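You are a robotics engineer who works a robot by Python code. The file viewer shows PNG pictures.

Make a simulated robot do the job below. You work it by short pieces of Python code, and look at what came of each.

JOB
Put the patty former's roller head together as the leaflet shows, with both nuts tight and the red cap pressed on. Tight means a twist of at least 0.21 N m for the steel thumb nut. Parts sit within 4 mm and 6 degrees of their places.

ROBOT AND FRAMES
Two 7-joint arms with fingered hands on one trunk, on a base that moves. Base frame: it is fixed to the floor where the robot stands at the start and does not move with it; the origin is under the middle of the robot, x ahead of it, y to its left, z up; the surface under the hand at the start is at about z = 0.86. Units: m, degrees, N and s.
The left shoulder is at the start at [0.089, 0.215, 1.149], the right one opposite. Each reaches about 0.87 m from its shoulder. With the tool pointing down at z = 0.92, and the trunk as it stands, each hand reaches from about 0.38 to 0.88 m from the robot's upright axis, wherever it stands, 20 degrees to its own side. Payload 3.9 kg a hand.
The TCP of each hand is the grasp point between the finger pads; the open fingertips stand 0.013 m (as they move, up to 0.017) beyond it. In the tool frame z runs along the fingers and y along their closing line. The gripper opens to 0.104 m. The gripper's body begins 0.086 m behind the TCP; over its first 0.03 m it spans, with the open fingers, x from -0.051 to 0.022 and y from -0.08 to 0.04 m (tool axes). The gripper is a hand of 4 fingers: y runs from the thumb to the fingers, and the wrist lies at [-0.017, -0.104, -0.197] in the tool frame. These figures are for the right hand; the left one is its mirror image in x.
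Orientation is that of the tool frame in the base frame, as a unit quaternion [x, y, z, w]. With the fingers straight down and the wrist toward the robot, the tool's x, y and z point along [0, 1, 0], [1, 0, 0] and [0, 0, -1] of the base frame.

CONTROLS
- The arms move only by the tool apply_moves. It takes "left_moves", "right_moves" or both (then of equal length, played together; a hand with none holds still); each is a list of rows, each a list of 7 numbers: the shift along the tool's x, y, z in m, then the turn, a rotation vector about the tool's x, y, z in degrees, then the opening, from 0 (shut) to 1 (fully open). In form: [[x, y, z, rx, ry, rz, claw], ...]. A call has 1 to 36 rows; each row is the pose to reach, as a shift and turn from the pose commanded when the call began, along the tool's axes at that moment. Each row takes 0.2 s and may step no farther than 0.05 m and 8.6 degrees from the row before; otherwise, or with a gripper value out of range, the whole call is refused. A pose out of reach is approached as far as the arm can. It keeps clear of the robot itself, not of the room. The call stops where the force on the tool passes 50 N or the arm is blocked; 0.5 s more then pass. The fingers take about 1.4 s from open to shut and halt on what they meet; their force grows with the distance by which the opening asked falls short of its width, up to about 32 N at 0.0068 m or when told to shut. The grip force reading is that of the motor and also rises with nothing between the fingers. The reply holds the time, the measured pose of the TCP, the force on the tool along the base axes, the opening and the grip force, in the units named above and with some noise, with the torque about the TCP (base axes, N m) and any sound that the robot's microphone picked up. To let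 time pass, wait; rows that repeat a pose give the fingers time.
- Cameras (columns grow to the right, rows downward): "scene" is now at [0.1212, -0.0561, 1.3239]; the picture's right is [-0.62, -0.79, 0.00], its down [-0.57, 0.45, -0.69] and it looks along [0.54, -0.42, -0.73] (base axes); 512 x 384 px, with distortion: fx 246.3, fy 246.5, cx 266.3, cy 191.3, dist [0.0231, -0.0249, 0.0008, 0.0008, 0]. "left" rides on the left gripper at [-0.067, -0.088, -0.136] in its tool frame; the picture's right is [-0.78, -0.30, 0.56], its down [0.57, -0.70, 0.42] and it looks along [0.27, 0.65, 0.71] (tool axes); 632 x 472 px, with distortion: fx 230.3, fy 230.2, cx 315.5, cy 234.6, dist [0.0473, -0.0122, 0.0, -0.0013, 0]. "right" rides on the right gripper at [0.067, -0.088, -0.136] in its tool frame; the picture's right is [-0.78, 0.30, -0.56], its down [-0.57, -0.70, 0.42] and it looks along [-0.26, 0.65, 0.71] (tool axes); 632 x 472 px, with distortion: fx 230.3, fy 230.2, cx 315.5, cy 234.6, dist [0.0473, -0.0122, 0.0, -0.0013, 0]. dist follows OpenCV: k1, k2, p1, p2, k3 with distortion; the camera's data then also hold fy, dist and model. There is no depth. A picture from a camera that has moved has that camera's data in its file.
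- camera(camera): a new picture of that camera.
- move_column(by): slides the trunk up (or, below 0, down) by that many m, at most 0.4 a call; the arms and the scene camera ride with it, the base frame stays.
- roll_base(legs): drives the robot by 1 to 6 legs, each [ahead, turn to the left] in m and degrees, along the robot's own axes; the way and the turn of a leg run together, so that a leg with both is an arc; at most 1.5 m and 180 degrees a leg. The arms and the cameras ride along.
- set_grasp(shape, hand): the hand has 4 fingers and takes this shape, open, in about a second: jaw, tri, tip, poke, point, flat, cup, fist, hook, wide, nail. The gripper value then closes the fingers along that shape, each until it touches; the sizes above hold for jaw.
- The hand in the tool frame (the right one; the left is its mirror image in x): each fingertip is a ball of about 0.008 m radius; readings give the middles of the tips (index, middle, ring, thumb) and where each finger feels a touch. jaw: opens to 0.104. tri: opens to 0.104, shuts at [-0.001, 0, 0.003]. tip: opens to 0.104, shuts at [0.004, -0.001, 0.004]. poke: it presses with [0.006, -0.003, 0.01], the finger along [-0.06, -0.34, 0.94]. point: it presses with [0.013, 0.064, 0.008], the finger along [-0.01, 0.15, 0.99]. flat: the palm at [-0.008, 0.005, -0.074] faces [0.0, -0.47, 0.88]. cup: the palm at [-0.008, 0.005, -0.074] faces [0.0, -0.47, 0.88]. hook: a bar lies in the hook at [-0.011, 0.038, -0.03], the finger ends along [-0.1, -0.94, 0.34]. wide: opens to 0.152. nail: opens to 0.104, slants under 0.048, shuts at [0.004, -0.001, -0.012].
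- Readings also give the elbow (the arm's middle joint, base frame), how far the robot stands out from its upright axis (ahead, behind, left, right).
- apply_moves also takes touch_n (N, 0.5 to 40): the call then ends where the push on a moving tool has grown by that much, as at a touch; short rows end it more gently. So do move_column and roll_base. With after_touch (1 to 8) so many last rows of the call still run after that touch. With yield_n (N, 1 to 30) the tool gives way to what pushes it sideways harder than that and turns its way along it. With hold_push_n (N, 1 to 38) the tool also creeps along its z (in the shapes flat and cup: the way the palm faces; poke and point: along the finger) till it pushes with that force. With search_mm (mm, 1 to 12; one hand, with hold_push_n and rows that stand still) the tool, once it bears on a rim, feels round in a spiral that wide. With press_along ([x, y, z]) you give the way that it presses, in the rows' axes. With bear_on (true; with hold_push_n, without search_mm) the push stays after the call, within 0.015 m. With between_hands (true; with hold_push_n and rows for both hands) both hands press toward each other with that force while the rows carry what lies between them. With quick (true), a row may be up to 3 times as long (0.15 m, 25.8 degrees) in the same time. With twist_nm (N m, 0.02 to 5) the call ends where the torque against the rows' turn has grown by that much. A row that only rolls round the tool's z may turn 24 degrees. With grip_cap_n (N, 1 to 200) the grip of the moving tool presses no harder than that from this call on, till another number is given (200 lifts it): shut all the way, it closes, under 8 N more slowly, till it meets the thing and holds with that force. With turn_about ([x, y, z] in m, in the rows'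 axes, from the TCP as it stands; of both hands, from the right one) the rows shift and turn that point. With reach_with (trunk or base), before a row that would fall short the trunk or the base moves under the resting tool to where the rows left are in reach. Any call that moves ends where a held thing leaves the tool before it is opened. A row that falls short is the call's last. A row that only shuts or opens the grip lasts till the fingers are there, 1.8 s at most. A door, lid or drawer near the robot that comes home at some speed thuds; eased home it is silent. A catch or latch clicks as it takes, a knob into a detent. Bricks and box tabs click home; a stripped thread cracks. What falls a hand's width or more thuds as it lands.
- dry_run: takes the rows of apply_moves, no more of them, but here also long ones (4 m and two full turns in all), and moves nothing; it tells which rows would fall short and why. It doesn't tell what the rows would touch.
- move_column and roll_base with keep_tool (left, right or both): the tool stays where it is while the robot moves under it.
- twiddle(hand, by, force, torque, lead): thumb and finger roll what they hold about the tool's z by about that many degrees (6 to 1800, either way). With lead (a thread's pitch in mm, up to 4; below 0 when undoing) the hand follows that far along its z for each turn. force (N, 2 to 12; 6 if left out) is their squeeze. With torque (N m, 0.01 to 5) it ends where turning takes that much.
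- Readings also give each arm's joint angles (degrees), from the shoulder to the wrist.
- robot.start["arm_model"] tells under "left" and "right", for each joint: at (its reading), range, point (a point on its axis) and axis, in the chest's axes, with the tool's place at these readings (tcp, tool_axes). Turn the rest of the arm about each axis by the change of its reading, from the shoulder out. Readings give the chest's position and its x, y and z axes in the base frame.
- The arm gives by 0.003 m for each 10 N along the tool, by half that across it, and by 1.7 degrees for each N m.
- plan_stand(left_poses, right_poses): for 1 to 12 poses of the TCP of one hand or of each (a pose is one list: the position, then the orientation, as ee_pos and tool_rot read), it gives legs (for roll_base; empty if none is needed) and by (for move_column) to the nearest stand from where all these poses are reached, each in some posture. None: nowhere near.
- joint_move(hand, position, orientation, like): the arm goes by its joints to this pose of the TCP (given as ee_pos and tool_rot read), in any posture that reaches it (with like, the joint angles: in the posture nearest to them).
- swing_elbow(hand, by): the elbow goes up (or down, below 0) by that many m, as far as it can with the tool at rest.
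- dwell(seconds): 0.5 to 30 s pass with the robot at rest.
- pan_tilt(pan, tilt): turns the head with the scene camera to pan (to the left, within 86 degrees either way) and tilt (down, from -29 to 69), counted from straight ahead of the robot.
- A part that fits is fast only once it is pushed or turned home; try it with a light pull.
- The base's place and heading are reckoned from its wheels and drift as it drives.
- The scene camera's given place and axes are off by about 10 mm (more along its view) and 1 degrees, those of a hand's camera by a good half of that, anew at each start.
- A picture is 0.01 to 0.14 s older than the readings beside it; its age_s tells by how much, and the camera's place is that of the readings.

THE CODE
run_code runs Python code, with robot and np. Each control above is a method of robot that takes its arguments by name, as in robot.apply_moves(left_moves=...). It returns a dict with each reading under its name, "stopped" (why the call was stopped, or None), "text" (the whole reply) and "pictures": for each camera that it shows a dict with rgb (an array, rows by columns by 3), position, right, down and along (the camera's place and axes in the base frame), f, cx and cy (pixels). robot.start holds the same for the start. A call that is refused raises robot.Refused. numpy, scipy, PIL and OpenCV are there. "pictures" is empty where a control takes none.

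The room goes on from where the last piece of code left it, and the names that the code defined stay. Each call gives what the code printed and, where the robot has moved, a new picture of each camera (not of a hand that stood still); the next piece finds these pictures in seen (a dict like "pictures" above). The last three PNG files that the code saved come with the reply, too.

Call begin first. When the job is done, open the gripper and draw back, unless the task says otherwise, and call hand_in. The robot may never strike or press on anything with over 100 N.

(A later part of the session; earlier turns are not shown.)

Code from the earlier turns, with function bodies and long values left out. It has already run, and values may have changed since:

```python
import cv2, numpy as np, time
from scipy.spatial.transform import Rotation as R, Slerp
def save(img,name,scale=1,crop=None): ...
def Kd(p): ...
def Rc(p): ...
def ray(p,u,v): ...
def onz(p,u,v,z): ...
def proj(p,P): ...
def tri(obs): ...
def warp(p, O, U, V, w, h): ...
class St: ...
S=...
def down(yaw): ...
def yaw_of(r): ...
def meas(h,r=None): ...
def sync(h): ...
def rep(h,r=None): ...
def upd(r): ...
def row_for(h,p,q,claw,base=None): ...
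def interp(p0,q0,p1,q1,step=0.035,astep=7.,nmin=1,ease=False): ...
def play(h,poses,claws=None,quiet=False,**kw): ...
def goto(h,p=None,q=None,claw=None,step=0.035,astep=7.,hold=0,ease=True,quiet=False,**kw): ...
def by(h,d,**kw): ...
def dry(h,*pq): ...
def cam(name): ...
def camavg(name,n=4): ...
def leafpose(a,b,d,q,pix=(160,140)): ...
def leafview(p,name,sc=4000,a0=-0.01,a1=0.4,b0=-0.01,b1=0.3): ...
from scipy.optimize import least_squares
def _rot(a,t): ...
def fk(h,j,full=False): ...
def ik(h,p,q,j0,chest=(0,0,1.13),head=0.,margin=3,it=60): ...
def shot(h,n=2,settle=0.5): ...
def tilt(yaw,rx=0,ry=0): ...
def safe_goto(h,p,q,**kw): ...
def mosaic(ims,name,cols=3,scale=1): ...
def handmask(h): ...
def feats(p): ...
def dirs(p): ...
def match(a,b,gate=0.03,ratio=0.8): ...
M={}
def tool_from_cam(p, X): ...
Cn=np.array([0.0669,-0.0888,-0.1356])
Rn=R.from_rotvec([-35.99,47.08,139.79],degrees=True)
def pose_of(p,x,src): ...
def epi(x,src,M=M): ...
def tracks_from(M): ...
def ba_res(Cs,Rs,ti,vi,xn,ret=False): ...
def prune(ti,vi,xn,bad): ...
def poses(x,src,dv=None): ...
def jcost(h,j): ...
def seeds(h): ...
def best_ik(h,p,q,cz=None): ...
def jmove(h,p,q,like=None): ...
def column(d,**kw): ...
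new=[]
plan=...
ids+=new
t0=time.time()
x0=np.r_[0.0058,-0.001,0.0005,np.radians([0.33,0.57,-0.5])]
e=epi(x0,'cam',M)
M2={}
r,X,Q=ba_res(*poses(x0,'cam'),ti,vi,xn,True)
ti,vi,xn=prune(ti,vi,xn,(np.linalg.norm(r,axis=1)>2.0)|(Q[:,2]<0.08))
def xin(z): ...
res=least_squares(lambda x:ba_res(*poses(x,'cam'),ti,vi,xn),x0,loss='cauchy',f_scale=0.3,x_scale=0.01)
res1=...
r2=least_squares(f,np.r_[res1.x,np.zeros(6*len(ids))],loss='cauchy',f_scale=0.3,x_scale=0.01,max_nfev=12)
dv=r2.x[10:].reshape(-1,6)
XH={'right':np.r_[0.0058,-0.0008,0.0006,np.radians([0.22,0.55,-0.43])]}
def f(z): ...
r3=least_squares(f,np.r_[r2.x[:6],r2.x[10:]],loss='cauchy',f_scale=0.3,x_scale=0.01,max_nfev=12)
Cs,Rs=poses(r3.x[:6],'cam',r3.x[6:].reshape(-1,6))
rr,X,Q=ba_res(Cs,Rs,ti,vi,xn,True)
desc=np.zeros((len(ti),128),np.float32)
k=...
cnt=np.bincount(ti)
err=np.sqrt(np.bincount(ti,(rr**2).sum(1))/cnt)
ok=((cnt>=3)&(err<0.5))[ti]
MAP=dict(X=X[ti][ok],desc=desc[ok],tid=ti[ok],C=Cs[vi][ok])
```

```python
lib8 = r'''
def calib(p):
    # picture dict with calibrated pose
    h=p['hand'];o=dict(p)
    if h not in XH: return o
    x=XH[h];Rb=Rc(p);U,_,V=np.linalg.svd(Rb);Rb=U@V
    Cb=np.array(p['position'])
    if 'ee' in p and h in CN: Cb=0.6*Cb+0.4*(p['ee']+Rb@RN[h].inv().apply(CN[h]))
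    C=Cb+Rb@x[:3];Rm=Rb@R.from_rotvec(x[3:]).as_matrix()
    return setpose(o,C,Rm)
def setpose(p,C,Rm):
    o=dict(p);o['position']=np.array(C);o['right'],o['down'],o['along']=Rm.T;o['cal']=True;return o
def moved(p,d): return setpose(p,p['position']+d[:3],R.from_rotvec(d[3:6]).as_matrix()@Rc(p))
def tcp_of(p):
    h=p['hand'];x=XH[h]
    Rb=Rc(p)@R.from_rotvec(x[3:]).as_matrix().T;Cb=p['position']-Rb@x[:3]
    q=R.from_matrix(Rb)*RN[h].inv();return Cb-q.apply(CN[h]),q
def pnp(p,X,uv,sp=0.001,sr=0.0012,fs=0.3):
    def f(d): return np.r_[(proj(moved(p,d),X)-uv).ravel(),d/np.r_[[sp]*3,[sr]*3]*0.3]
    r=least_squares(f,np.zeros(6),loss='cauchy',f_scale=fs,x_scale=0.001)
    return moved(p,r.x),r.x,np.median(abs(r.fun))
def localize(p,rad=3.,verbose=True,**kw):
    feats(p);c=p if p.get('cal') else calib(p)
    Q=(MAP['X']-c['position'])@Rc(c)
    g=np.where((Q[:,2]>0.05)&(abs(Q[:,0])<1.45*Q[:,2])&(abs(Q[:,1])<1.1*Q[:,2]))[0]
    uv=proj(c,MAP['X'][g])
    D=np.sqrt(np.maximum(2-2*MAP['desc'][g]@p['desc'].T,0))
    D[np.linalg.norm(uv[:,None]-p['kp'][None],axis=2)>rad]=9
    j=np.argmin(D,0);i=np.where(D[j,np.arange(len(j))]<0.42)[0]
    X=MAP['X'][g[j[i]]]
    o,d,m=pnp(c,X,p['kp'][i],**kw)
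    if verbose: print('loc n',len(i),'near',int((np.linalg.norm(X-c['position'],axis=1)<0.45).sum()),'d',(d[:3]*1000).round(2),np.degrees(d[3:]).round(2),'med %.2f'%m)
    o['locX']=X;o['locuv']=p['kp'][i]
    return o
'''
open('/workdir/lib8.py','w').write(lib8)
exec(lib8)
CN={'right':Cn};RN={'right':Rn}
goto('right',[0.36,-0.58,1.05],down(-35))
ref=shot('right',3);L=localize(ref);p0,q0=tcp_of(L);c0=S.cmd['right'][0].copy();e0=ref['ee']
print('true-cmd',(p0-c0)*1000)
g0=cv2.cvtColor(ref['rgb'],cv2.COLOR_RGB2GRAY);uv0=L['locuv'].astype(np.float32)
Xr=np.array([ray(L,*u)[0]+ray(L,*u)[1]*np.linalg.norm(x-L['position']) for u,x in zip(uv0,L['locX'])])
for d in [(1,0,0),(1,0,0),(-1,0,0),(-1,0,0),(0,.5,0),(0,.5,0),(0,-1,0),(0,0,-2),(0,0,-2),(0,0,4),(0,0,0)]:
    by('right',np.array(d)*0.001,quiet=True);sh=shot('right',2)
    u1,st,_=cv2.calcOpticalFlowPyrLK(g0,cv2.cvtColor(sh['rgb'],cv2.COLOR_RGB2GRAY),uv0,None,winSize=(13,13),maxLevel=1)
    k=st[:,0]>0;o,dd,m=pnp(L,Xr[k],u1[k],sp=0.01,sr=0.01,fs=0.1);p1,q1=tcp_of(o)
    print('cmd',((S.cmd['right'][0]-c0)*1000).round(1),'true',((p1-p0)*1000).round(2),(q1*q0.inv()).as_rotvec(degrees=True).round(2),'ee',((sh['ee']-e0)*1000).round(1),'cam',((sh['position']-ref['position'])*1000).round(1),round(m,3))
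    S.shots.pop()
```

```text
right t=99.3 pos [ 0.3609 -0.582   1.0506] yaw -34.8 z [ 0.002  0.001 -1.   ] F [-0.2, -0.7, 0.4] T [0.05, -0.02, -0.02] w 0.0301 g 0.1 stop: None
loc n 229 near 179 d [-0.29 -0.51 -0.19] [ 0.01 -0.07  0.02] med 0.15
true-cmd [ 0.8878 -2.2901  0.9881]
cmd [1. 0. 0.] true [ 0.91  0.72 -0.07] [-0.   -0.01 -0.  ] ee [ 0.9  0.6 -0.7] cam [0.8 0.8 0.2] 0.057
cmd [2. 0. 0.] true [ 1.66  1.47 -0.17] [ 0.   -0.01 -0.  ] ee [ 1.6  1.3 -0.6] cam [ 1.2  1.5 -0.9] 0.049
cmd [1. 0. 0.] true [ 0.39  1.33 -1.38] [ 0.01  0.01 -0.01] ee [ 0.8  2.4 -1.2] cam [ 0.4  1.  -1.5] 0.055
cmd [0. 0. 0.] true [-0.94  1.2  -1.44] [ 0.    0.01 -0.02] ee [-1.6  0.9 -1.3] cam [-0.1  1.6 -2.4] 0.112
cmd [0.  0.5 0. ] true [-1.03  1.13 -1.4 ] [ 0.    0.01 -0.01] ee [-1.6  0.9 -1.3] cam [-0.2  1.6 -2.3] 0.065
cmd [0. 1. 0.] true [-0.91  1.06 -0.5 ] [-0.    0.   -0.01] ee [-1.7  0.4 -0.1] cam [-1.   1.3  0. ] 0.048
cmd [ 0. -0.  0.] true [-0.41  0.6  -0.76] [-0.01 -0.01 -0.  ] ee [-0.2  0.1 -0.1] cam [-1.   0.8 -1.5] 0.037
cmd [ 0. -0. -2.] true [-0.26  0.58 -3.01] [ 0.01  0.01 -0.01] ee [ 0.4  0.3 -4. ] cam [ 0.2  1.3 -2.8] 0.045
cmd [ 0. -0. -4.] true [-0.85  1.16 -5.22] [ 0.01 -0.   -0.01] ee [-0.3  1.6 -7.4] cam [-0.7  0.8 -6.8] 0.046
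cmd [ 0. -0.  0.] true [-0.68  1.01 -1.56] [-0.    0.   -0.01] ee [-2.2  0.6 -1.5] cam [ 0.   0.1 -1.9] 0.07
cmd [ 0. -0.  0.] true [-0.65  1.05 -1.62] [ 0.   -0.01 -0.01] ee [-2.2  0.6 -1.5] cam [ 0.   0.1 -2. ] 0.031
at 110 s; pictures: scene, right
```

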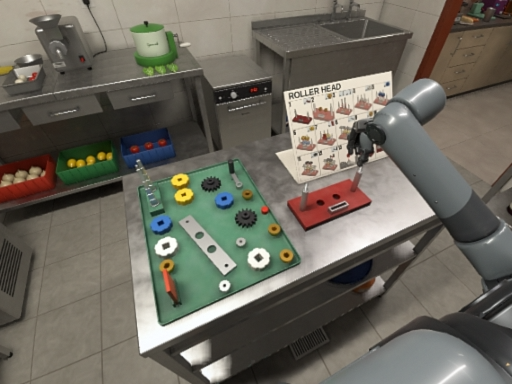

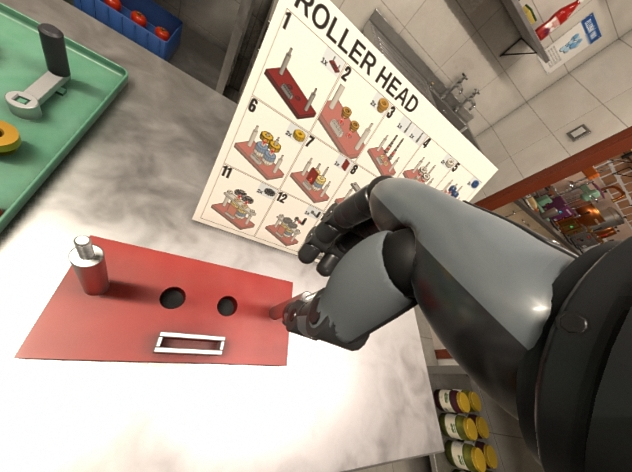

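```python
lib9 = r'''
from scipy import ndimage
def V(i):
    p=S.shots[i]
    if 'Cba' in p: return setpose(p,p['Cba'],p['Rba'])
    return calib(p)
def top(p,c,z,half=0.04,sc=8000,yaw=0,hy=None):
    # top view: picture up = heading yaw
    f=np.array([np.cos(np.radians(yaw)),np.sin(np.radians(yaw)),0]);r=np.array([f[1],-f[0],0]);hy=hy or half
    return warp(p,np.array([c[0],c[1],z])-r*half+f*hy,r/sc,-f/sc,int(2*half*sc),int(2*hy*sc))
def look(p,c,half=0.04,n=400,up=(0,0,1)):
    # virtual view centred on c, world-up is picture-up; half size at c
    c=np.array(c,float);d=c-p['position'];d/=np.linalg.norm(d)
    r=np.cross(d,up);r/=np.linalg.norm(r);dn=np.cross(d,r);s=2*half/n
    O=c-r*half-dn*half
    im=warp(p,O,r*s,dn*s,n,n)
    def pr(P):
        P=np.atleast_2d(P)-p['position'];P=P*((c-p['position'])@d/(P@d))[:,None]+p['position']-O
        return np.c_[P@r,P@dn]/s
    return im,pr
def circ(c,r,n=48,a0=0,a1=360,Rm=None):
    a=np.radians(a0+(a1-a0)*(np.arange(n)+0.5)/n)
    P=np.c_[np.cos(a),np.sin(a),0*a]*r;T=np.c_[-np.sin(a),np.cos(a),0*a]
    if Rm is not None: P=P@Rm.T;T=T@Rm.T
    return np.c_[P+np.array(c),T]
def seg(a,b,n=10,m=0.1):
    a=np.array(a,float);b=np.array(b,float);t=np.linspace(m,1-m,n)[:,None]
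    return np.c_[a+(b-a)*t,np.tile((b-a)/np.linalg.norm(b-a),(n,1))]
def rz(d): return R.from_euler('z',d,degrees=True).as_matrix()
def rect(c,w,h,yaw,n=10,m=0.15,sides=(0,1,2,3),Rm=None):
    Q=rz(yaw) if Rm is None else Rm@rz(yaw)
    cs=[np.array(c)+Q@np.array([sx*w/2,sy*h/2,0]) for sx,sy in((1,-1),(1,1),(-1,1),(-1,-1))]
    return np.vstack([seg(cs[i],cs[(i+1)%4],n,m) for i in sides])
def xf(E,c,Rm): return np.c_[E[:,:3]@Rm.T+c,E[:,3:]@Rm.T]
def cyl_sil(C,a,b,r,n=8,m=0.1):
    a=np.array(a,float);b=np.array(b,float);ax=(b-a)/np.linalg.norm(b-a)
    v=C-a;v=v-ax*(v@ax);d=np.linalg.norm(v);v/=d;w=np.cross(ax,v);cs=r/d;sn=np.sqrt(1-cs*cs)
    return np.vstack([seg(a+r*(v*cs+s*w*sn),b+r*(v*cs+s*w*sn),n,m) for s in(1,-1)])
def facing(C,c):
    return np.degrees(np.arctan2(C[1]-c[1],C[0]-c[0]))
def _img(p):
    if '_f' not in p or p.get('_fid')!=id(p['rgb']):
        p['_f']=[ndimage.spline_filter(p['rgb'][:,:,k].astype(float),3) for k in range(3)];p['_fid']=id(p['rgb'])
    return p['_f']
def find_edges(p,E,search,mask=None,ming=6,wc=None):
    uv=proj(p,E[:,:3]);t=proj(p,E[:,:3]+E[:,3:6]*1e-4)-uv;t/=np.linalg.norm(t,axis=1,keepdims=True)+1e-12
    n=np.c_[t[:,1],-t[:,0]]
    s=np.arange(-search-0.5,search+0.51,0.25)
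    pts=uv[:,None,None,:]+s[None,:,None,None]*n[:,None,None,:]+np.array([-0.6,0,0.6])[None,None,:,None]*t[:,None,None,:]
    f=_img(p)
    v=np.stack([ndimage.map_coordinates(f[k],[pts[...,1],pts[...,0]],order=3,prefilter=False,mode='nearest').mean(2) for k in range(3)],-1)
    dv=(v[:,4:]-v[:,:-4]);sm=s[2:-2]
    g=np.linalg.norm(dv,axis=2)/1.732 if wc is None else np.abs(dv@np.array(wc))
    pk=np.zeros_like(g,bool);pk[:,1:-1]=(g[:,1:-1]>=g[:,:-2])&(g[:,1:-1]>g[:,2:])
    sc=np.where(pk,g*np.exp(-0.5*(sm/(0.8*search))**2),0)
    k=np.clip(np.argmax(sc,1),1,len(sm)-2);i=np.arange(len(k))
    a,b,c=g[i,k-1],g[i,k],g[i,k+1];off=sm[k]+0.25*0.5*(a-c)/np.minimum(a-2*b+c,-1e-6)
    H,W=p['rgb'].shape[:2];depth=(E[:,:3]-p['position'])@np.array(p['along'])
    ok=(sc[i,k]>0)&(b>ming)&(uv[:,0]>3)&(uv[:,0]<W-4)&(uv[:,1]>3)&(uv[:,1]<H-4)&(depth>0.02)
    if mask is not None: ok&=mask[np.clip(uv[:,1],0,H-1).astype(int),np.clip(uv[:,0],0,W-1).astype(int)]>0
    return uv+n*off[:,None],n,ok,b
def efit(model,x0,sig,views,searches=(4,2.5,1.5,1.2),cam_sig=None,masks=None,fs=0.3,ming=6,wc=None,verbose=True,prior=None):
    # model(x,C)->edges; sig: prior sigma (0 = fixed)
    x0=np.array(x0,float);sig=np.array(sig,float);fr=sig>0;nf=fr.sum();nv=len(views)
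    xp=x0 if prior is None else np.array(prior,float)
    cs=np.r_[[cam_sig[0]]*3,[cam_sig[1]]*3] if cam_sig else None
    z=np.r_[((x0-xp)[fr]/sig[fr]),np.zeros(6*nv if cam_sig else 0)]
    for v in views:_img(v)
    if masks is None: masks=[handmask(v['hand']) if v['hand']!='scene' else None for v in views]
    def unpack(z):
        x=x0.copy();x[fr]=xp[fr]+z[:nf]*sig[fr]
        return x,([moved(v,z[nf+6*k:nf+6*k+6]*cs) for k,v in enumerate(views)] if cam_sig else views)
    C0=[v['position'] for v in views]
    for srch in searches:
        x,vs=unpack(z)
        ob=[find_edges(v,model(x,C),srch,m,ming,wc) for v,m,C in zip(vs,masks,C0)]
        def f(z):
            x,vs=unpack(z)
            return np.concatenate([((proj(v,model(x,C)[:,:3])-o[0])*o[1]).sum(1)[o[2]] for v,o,C in zip(vs,ob,C0)]+[z*0.3])
        r=least_squares(f,z,loss='cauchy',f_scale=max(fs,srch/6),max_nfev=15);z=r.x
    x,vs=unpack(z);res=r.fun[:len(r.fun)-len(z)]
    cov=np.linalg.pinv(r.jac.T@r.jac)*0.3**2;sd=np.zeros(len(x));sd[fr]=np.sqrt(np.diag(cov))[:nf]*sig[fr]
    if verbose: print('fit n',[int(o[2].sum()) for o in ob],'med %.2f'%np.median(abs(res)),'in %.2f'%np.mean(abs(res)<0.5))
    efit.sd=sd;efit.med=float(np.median(abs(res)));efit.inl=float(np.mean(abs(res)<0.5));efit.cost=r.cost;efit.dcam=(z[nf:].reshape(-1,6)*cs if cam_sig else None)
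    return x,vs
def overlay(v,E,c,half=0.04,n=400,col=(0,255,255),up=(0,0,1)):
    im,pr=look(v,c,half,n,up);im=im.copy()
    for Ei,cc in (zip(E,[(0,255,255),(255,0,255),(0,255,0),(255,128,0)]) if isinstance(E,list) else [(E,col)]):
        for u in pr(Ei[:,:3]):
            if np.all(np.isfinite(u)) and abs(u).max()<5000: cv2.circle(im,(int(round(u[0]*16)),int(round(u[1]*16))),14,cc,-1,cv2.LINE_AA,4)
    cv2.putText(im,str(v.get('id','')),(4,16),0,0.55,(255,0,255),2)
    return im
def best_views(c,ids,k=4,maxang=90):
    out=[]
    for i in ids:
        v=V(i);uv=proj(v,c)[0];Q=(np.array(c)-v['position'])@Rc(v);m=handmask(v['hand']);d=np.linalg.norm(Q)
        if Q[2]>0.05 and abs(Q[0])<1.5*Q[2] and abs(Q[1])<1.1*Q[2] and 25<uv[0]<607 and 25<uv[1]<447 and m[int(uv[1])-18:int(uv[1])+18,int(uv[0])-18:int(uv[0])+18].min()>0 and np.degrees(np.arccos((v['position'][2]-c[2])/d))<maxang: out.append((Q[2],i))
    return [i for _,i in sorted(out)[:k]]
'''
open('/workdir/lib9.py','w').write(lib9)
exec(lib9)
hl=tri([(V(9),225,304),(V(10),774-632,321),(V(12),166,755-472),(V(13),768-632,709-472),(V(15),209,331)]);print(hl)
hr=tri([(V(9),264,327),(V(10),841-632,313),(V(12),219,768-472),(V(13),803-632,750-472),(V(15),176,394)]);print(hr)
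print(np.linalg.norm(hl[0]-hr[0]),np.degrees(np.arctan2(*(hl[0]-hr[0])[[1,0]]))-90)
c=(hl[0]+hr[0])/2
mosaic([top(V(i),c,c[2],0.14,4000,-15,0.08) for i in(10,12,13,15)],'a.png',2)
mosaic([look(V(i),c+[0,0,0.04],0.14,700)[0] for i in(9,13,14,15)],'b.png',2)
```

```text
(array([ 0.3936, -0.515 ,  0.8824]), [0.00037049299761173556, 0.00028664932576294216, 0.0004507556069367789, 0.000269280653260392, 0.00033452347404353244])
(array([ 0.3779, -0.5732,  0.8809]), [0.0005721218564082518, 0.00010332788352250258, 0.0007136398987174186, 0.00038800932573548, 0.00020632524461792063])
0.06025982453778933 -15.11627280723863
at 110 s; pictures: b.png
```

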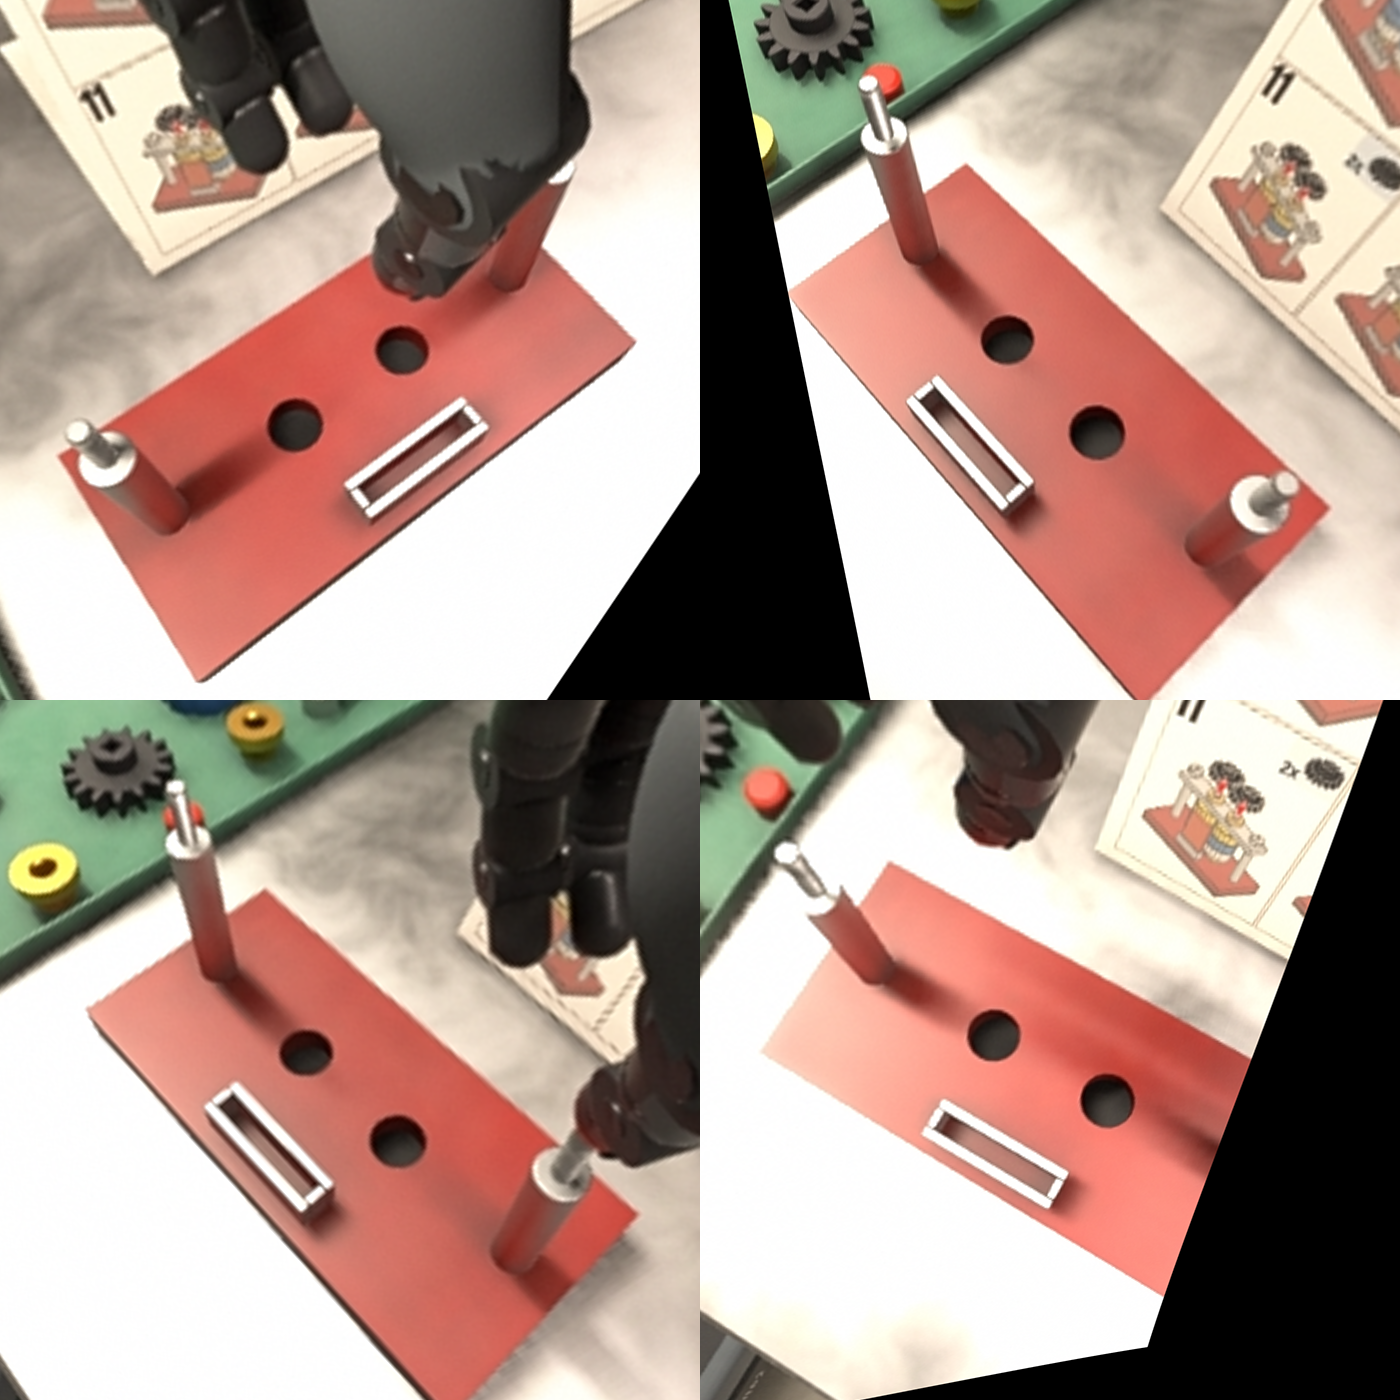

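View /workdir/runs/start0/a.png

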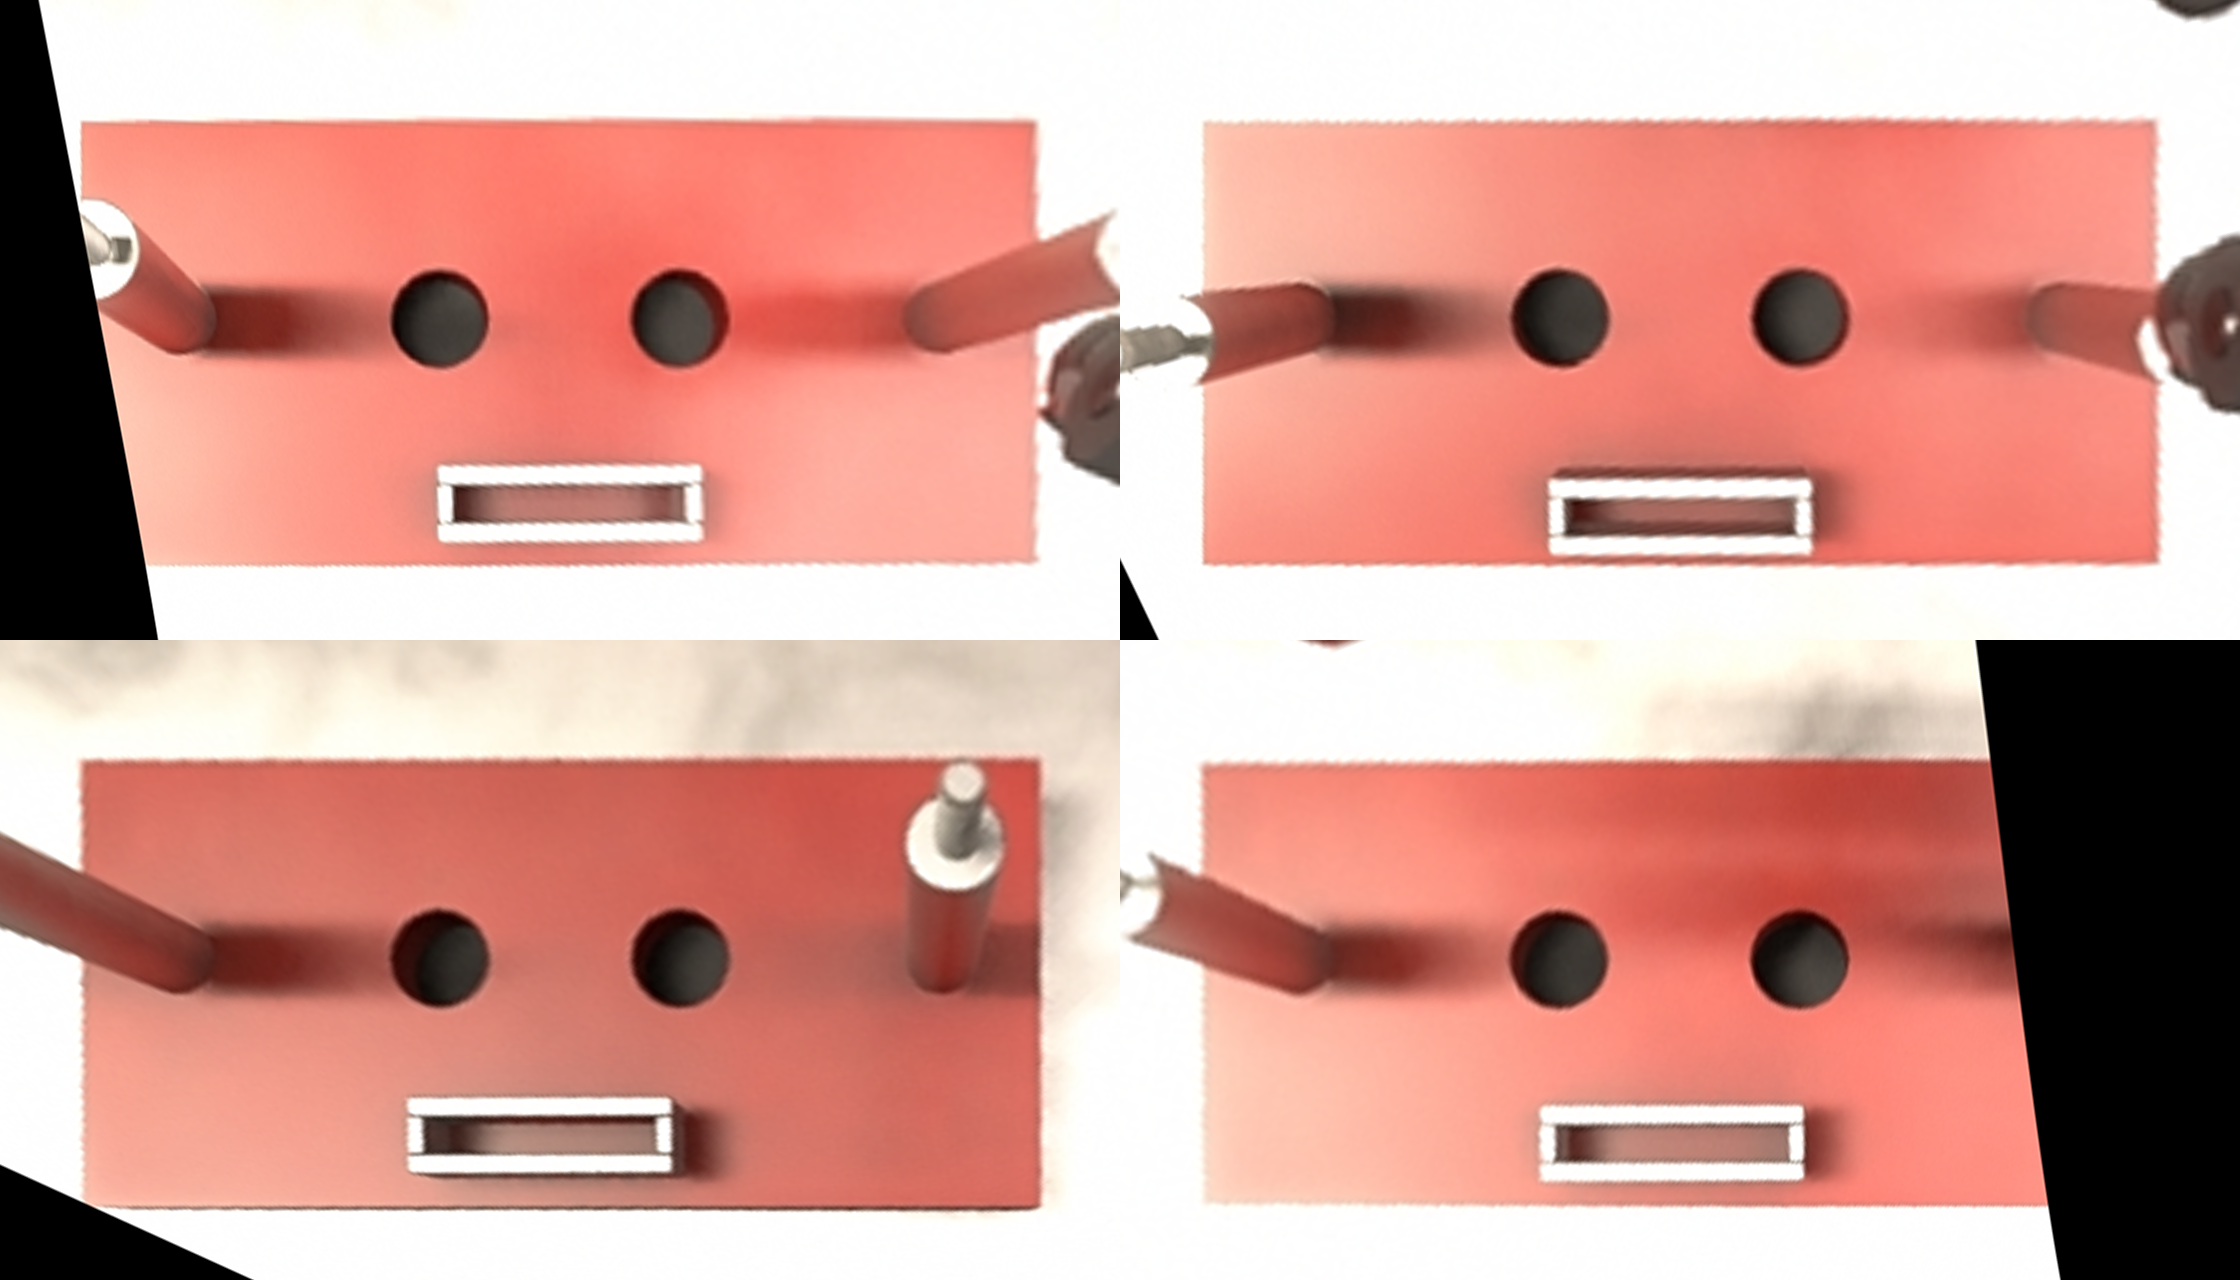

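```python
def Aframe(x): return np.array(x[:3]),rz(x[3]-90)   # columns: u (right), v (away), z
def base_model(x,C):
    o,Q=Aframe(x);_,_,_,_,L,vf,vn,hr_,hs,sv,sz,so_l,so_w,si_l,si_w,pu,pr_,pz,sr,tz=x
    Cl=Q.T@(C-o)
    E=[seg([-L,vf,0],[L,vf,0],30,0.03),seg([-L,vn,0],[L,vn,0],30,0.03),seg([-L,vn,0],[-L,vf,0],14,0.05),seg([L,vn,0],[L,vf,0],14,0.05),
       circ([-hs,0,0],hr_,24),circ([hs,0,0],hr_,24),rect([0,sv,sz],so_l,so_w,0,6),rect([0,sv,sz],si_l,si_w,0,6)]
    for s_ in(-1,1):
        E+=[circ([s_*pu,0,pz],pr_,20),circ([s_*pu,0,tz],sr*0.85,10),cyl_sil(Cl,[s_*pu,0,pz],[s_*pu,0,tz],sr,4,0.3),cyl_sil(Cl,[s_*pu,0,0],[s_*pu,0,pz],pr_,8)]
    return xf(np.vstack(E),o,Q)
pt=tri([(V(13),718-632,588-472),(V(9),195,240)]);print(pt, pt[0]-c)
print(tri([(V(13),871-632,772-472),(V(14),1542-1264,793-472)]))
xb0=[*c,-15.1,0.12,0.0497,-0.0615,0.0122,0.03,-0.043,0.014,0.062,0.018,0.054,0.009,0.095,0.008,0.078,0.004,0.102]
sg=[.002,.002,.002,1,.002,.002,.002,.001,.001,.003,.004,.003,.002,.003,.002,.002,.001,.01,.001,.01]
vs=[V(i) for i in(1,2,9,10,12,13,14,15)]
xb,vs2=efit(base_model,xb0,sg,vs,searches=(5,3,2,1.5),cam_sig=(0.0004,0.0005))
print(xb*1000);print(efit.sd*1000);print(efit.dcam*1000)
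mosaic([overlay(v,base_model(xb,v['position']),c+[0,0,0.04],0.14,620) for v in vs2[2:]],'a.png',3)
```

```text
(array([ 0.4106, -0.4523,  0.9909]), [0.0010911116768537782, 0.00109111167685381]) [0.0248 0.0918 0.1093]
(array([ 0.3752, -0.6419,  0.954 ]), [0.0002458576054658089, 0.0002458576054655927])
fit n [223, 242, 195, 185, 210, 285, 249, 204] med 0.12 in 0.94
[   386.0375   -544.0293    881.3971 -14935.4436    119.7206     49.8319    -61.8295     12.2338     30.0695    -46.0766     17.9856     61.9998     17.6776
     55.0022      9.2819     95.0531      8.7911     84.0344      3.7015    106.9328]
[ 0.1967  0.1792  0.6658 21.0314  0.2304  0.1076  0.1212  0.0302  0.063   0.0924  0.1424  0.1382  0.08    0.1265  0.0678  0.177   0.0267  0.2265  0.033
  0.2909]
[[ 0.0104  0.0244 -0.1155  0.065   0.2544 -0.1125]
 [ 0.0734  0.0298  0.1855 -0.0773  0.3376 -0.4663]
 [ 0.11   -0.0236 -0.2973 -0.0698  0.2463  0.2205]
 [ 0.0021  0.0648  0.1735  0.194   0.5282 -0.3812]
 [-0.1825 -0.0538  0.4034  0.8743 -0.0329 -0.0686]
 [-0.0402  0.0089 -0.6664  1.1271 -0.1188  0.2094]
 [ 0.0912  0.1305 -0.5169  0.2292 -0.0549  0.0888]
 [-0.0923 -0.2488  0.2493  0.2466 -0.0824  0.5627]]
at 110 s; pictures: a.png
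```

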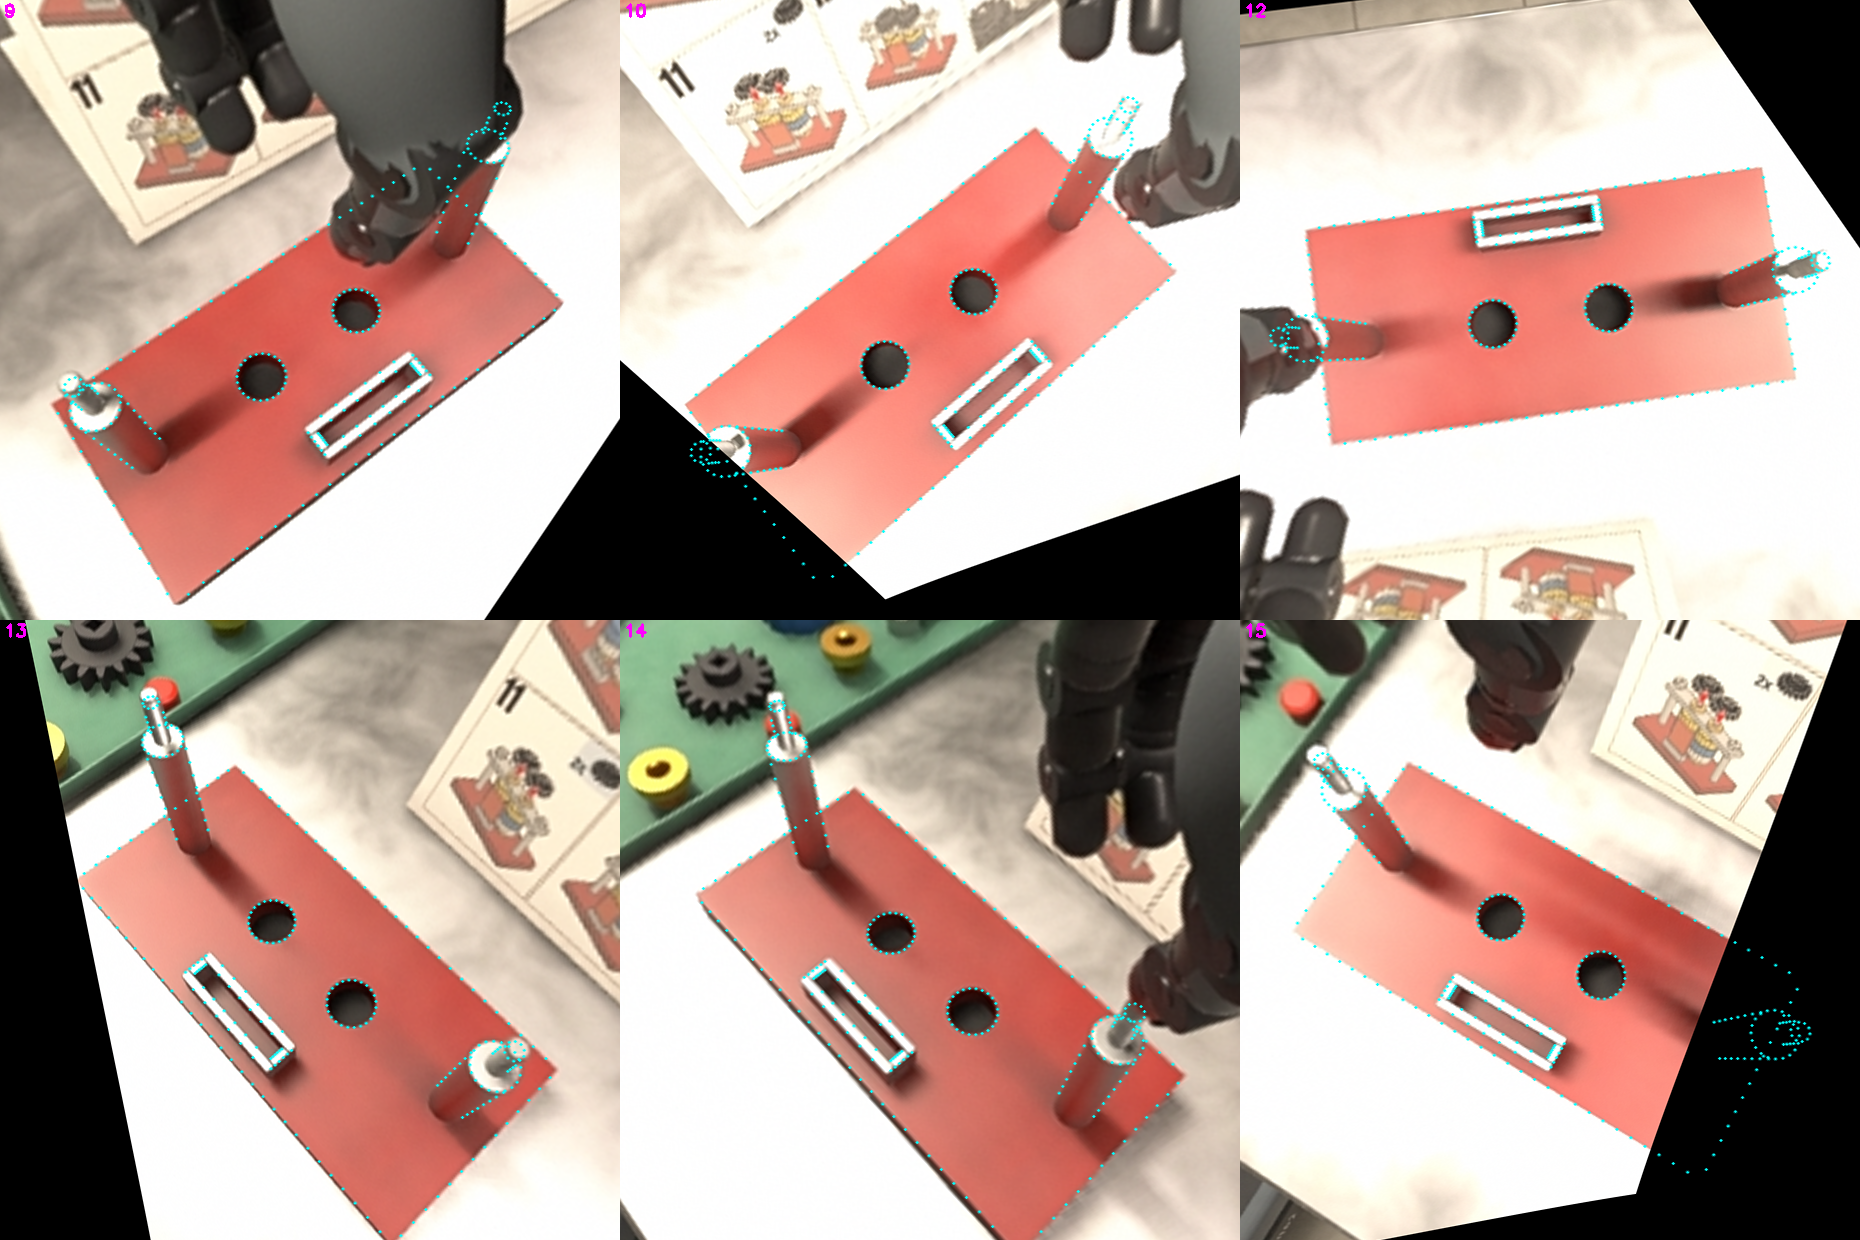

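```python
XB=xb.copy()
c0=V(24);c1=V(16);c2=V(19);c3=V(21);c4=V(22);c5=V(23)
PT=dict(
 w2=tri([(V(24),744-632,893-472),(V(23),216,889-472),(V(22),869-632,431),(V(16),675-632,199)])[0],
 bu3=tri([(V(24),832-632,914-472),(V(23),284,924-472),(V(14),1404-1264,585-472)])[0],
 bu2=tri([(V(24),861-632,806-472),(V(16),764-632,283),(V(17),1414-1264,438)])[0],
 bu1=tri([(V(24),870-632,664-472),(V(17),1537-1264,273),(V(18),224,835-472)])[0],
 bu4=tri([(V(21),151,239),(V(22),865-632,203),(V(16),798-632,74)])[0],
 cap=tri([(V(24),880-632,731-472),(V(17),1504-1264,344),(V(16),860-632,289)])[0],
 n1=tri([(V(24),739-632,801-472),(V(17),1315-1264,334),(V(16),780-632,195)])[0],
 n2=tri([(V(22),796-632,346),(V(16),656-632,103),(V(6),73,248)])[0],
 g2=tri([(V(24),820-632,722-472),(V(17),1460-1264,297),(V(16),858-632,233)])[0],
 g1=tri([(V(24),804-632,557-472),(V(18),240,703-472),(V(19),889-632,771-472)])[0],
 b1=tri([(V(24),799-632,634-472),(V(18),177,769-472),(V(19),833-632,874-472)])[0],
 b2=tri([(V(20),1434-1264,680-472),(V(23),63,583-472),(V(17),1361-1264,93)])[0],
 w1=tri([(V(20),1322-1264,704-472),(V(21),216,242),(V(22),911-632,198)])[0],
 y2=tri([(V(19),801-632,730-472),(V(18),163,652-472),(V(24),679-632,530-472)])[0],
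 y1=tri([(V(19),858-632,691-472),(V(18),218,635-472),(V(23),216,566-472)])[0],
 crank=tri([(V(19),918-632,863-472),(V(18),258,783-472),(V(24),871-632,626-472)])[0],
 knob=tri([(V(24),886-632,551-472),(V(23),323,622-472),(V(21),439,397)])[0],
 brA=tri([(V(21),72,439),(V(23),109,849-472),(V(22),858-632,338)])[0],
 brB=tri([(V(21),279,288),(V(23),142,643-472),(V(18),25,691-472)])[0],
 shL=tri([(V(19),684-632,484-472),(V(20),1551-1264,574-472),(V(16),987-632,60)])[0],
 shS=tri([(V(19),797-632,533-472),(V(20),1582-1264,595-472),(V(18),164,498-472)])[0])
for k,v in PT.items():print(k,v)
ims=[]
for k in['bu1','bu2','bu3','bu4','n1','n2','cap']:
    c=PT[k]-[0,0,0.008]
    bv=best_views(c,ids,12); el=lambda i:(V(i)['position'][2]-c[2])/np.linalg.norm(V(i)['position']-c)
    sel=bv[:4]+sorted(bv[4:],key=el)[:3]
    sel+= [sel[-1]]*(7-len(sel))
    ims+=[overlay(V(i),np.zeros((0,6)),c,0.025,250) for i in sel]
mosaic(ims,'a.png',7)
```

```text
w2 [ 0.3695 -0.2484  0.8843]
bu3 [ 0.3297 -0.3075  0.8854]
bu2 [ 0.4104 -0.3376  0.8862]
bu1 [ 0.5672 -0.3609  0.8881]
bu4 [ 0.5002 -0.0577  0.8867]
cap [ 0.4877 -0.367   0.8767]
n1 [ 0.4405 -0.2424  0.8767]
n2 [ 0.368  -0.1413  0.8793]
g2 [ 0.5017 -0.3057  0.8899]
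g1 [ 0.6955 -0.3019  0.8858]
b1 [ 0.5983 -0.2922  0.8861]
b2 [ 0.6361 -0.1021  0.8853]
w1 [ 0.5573 -0.0795  0.879 ]
y2 [ 0.695  -0.2042  0.8847]
y1 [ 0.7658 -0.2271  0.8848]
crank [ 0.6255 -0.3708  0.8769]
knob [ 0.6924 -0.3864  0.9267]
brA [ 0.4097 -0.175   0.8756]
brB [ 0.599  -0.1644  0.8759]
shL [ 0.7156 -0.12    1.0334]
shS [ 0.7835 -0.1329  0.9941]
at 110 s; pictures: a.png
```

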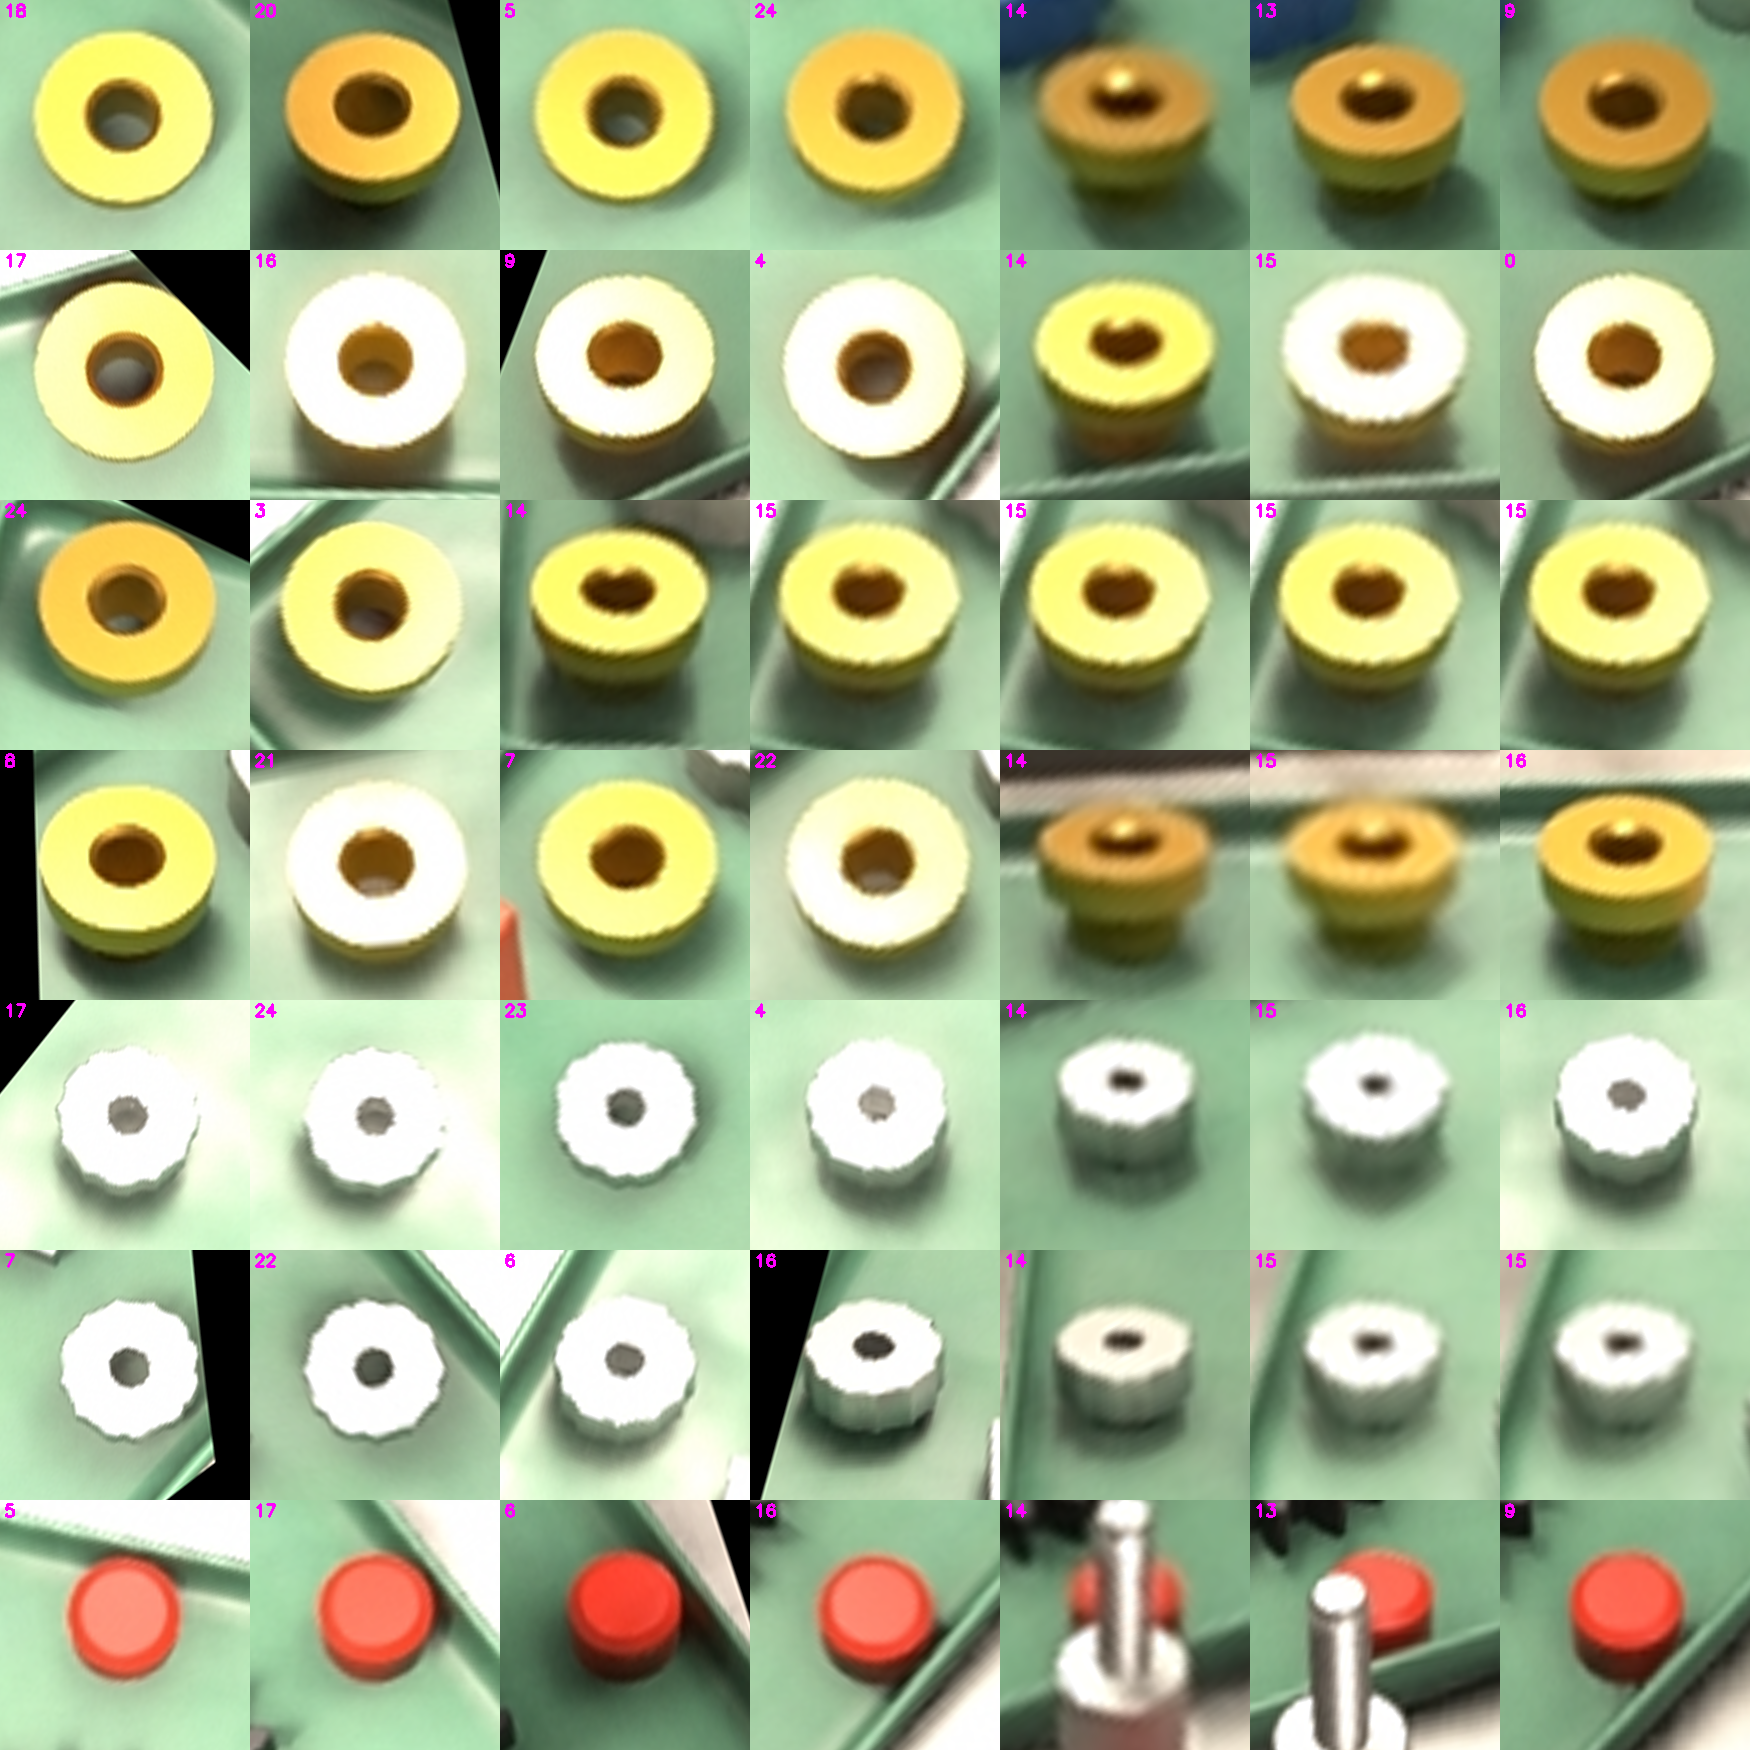

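```python
def ring_model(x,C): return np.vstack([circ(x[:3],x[3],32),circ(x[:3],x[4],20)])
PF={}
for k,ro,ri in[('bu1',.017,.0073),('bu2',.017,.0073),('bu3',.017,.0073),('bu4',.017,.0073),('n1',.0133,.004),('n2',.0133,.004)]:
    vs=[V(i) for i in best_views(PT[k],ids,8)]
    x,_=efit(ring_model,[*PT[k],ro,ri],[.002,.002,.003,.001,.001],vs,searches=(2.5,1.5,1.2));PF[k]=x;print(k,x*1000,efit.sd*1000)
ims=[]
for k in['w1','w2','b1','b2','y1','y2']:
    c=PT[k]-[0,0,0.008]
    bv=best_views(c,ids,12); el=lambda i:(V(i)['position'][2]-c[2])/np.linalg.norm(V(i)['position']-c)
    sel=bv[:3]+sorted(bv[3:],key=el)[:3]
    sel+= [sel[-1]]*(6-len(sel))
    ims+=[overlay(V(i),np.zeros((0,6)),c,0.036,300) for i in sel]
mosaic(ims,'a.png',6)
ims=[]
for k,c,hf in[('g1',PT['g1']-[0,0,0.01],0.042),('g2',PT['g2']-[0,0,0.01],0.042),('crank',(PT['crank']+PT['knob'])/2-[0,0,0.01],0.06)]:
    bv=best_views(c,ids,12); el=lambda i:(V(i)['position'][2]-c[2])/np.linalg.norm(V(i)['position']-c)
    sel=bv[:3]+sorted(bv[3:],key=el)[:2]
    ims+=[overlay(V(i),np.zeros((0,6)),c,hf,380) for i in sel]
mosaic(ims,'b.png',5)
c=np.array([0.745,-0.125,0.955])
mosaic([overlay(V(i),np.zeros((0,6)),c,0.11,900) for i in(19,20,16,8)],'c.png',2)
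```

```text
fit n [52, 52, 52, 47, 48, 50, 44, 50] med 0.13 in 0.99
bu1 [ 567.7014 -360.9475  887.0227   17.1524    7.4493] [0.0431 0.0343 0.0807 0.0303 0.0392]
fit n [45, 52, 52, 52, 52, 52, 52, 52] med 0.18 in 0.93
bu2 [ 410.5358 -337.265   887.1466   17.4878    7.2533] [0.0308 0.0349 0.113  0.0286 0.0303]
fit n [47, 52, 50, 50] med 0.16 in 0.92
bu3 [ 328.4309 -306.9911  887.184    17.3531    7.3475] [0.0508 0.0599 0.1259 0.0416 0.0509]
fit n [48, 52, 51, 52, 50, 52, 50, 49] med 0.16 in 0.92
bu4 [500.0711 -58.2565 886.6332  17.4692   7.2263] [0.0553 0.0604 0.0949 0.0388 0.0431]
fit n [48, 48, 52, 52, 50, 52, 52, 52] med 0.26 in 0.80
n1 [ 440.701  -242.8293  879.9995   13.2787    3.6655] [0.0351 0.0342 0.1008 0.032  0.0343]
fit n [49, 52, 52, 52, 52] med 0.19 in 0.88
n2 [ 367.8754 -141.7123  879.5675   13.2038    3.6967] [0.034  0.0485 0.0947 0.0368 0.041 ]
at 110 s; pictures: a.png, b.png, c.png
```

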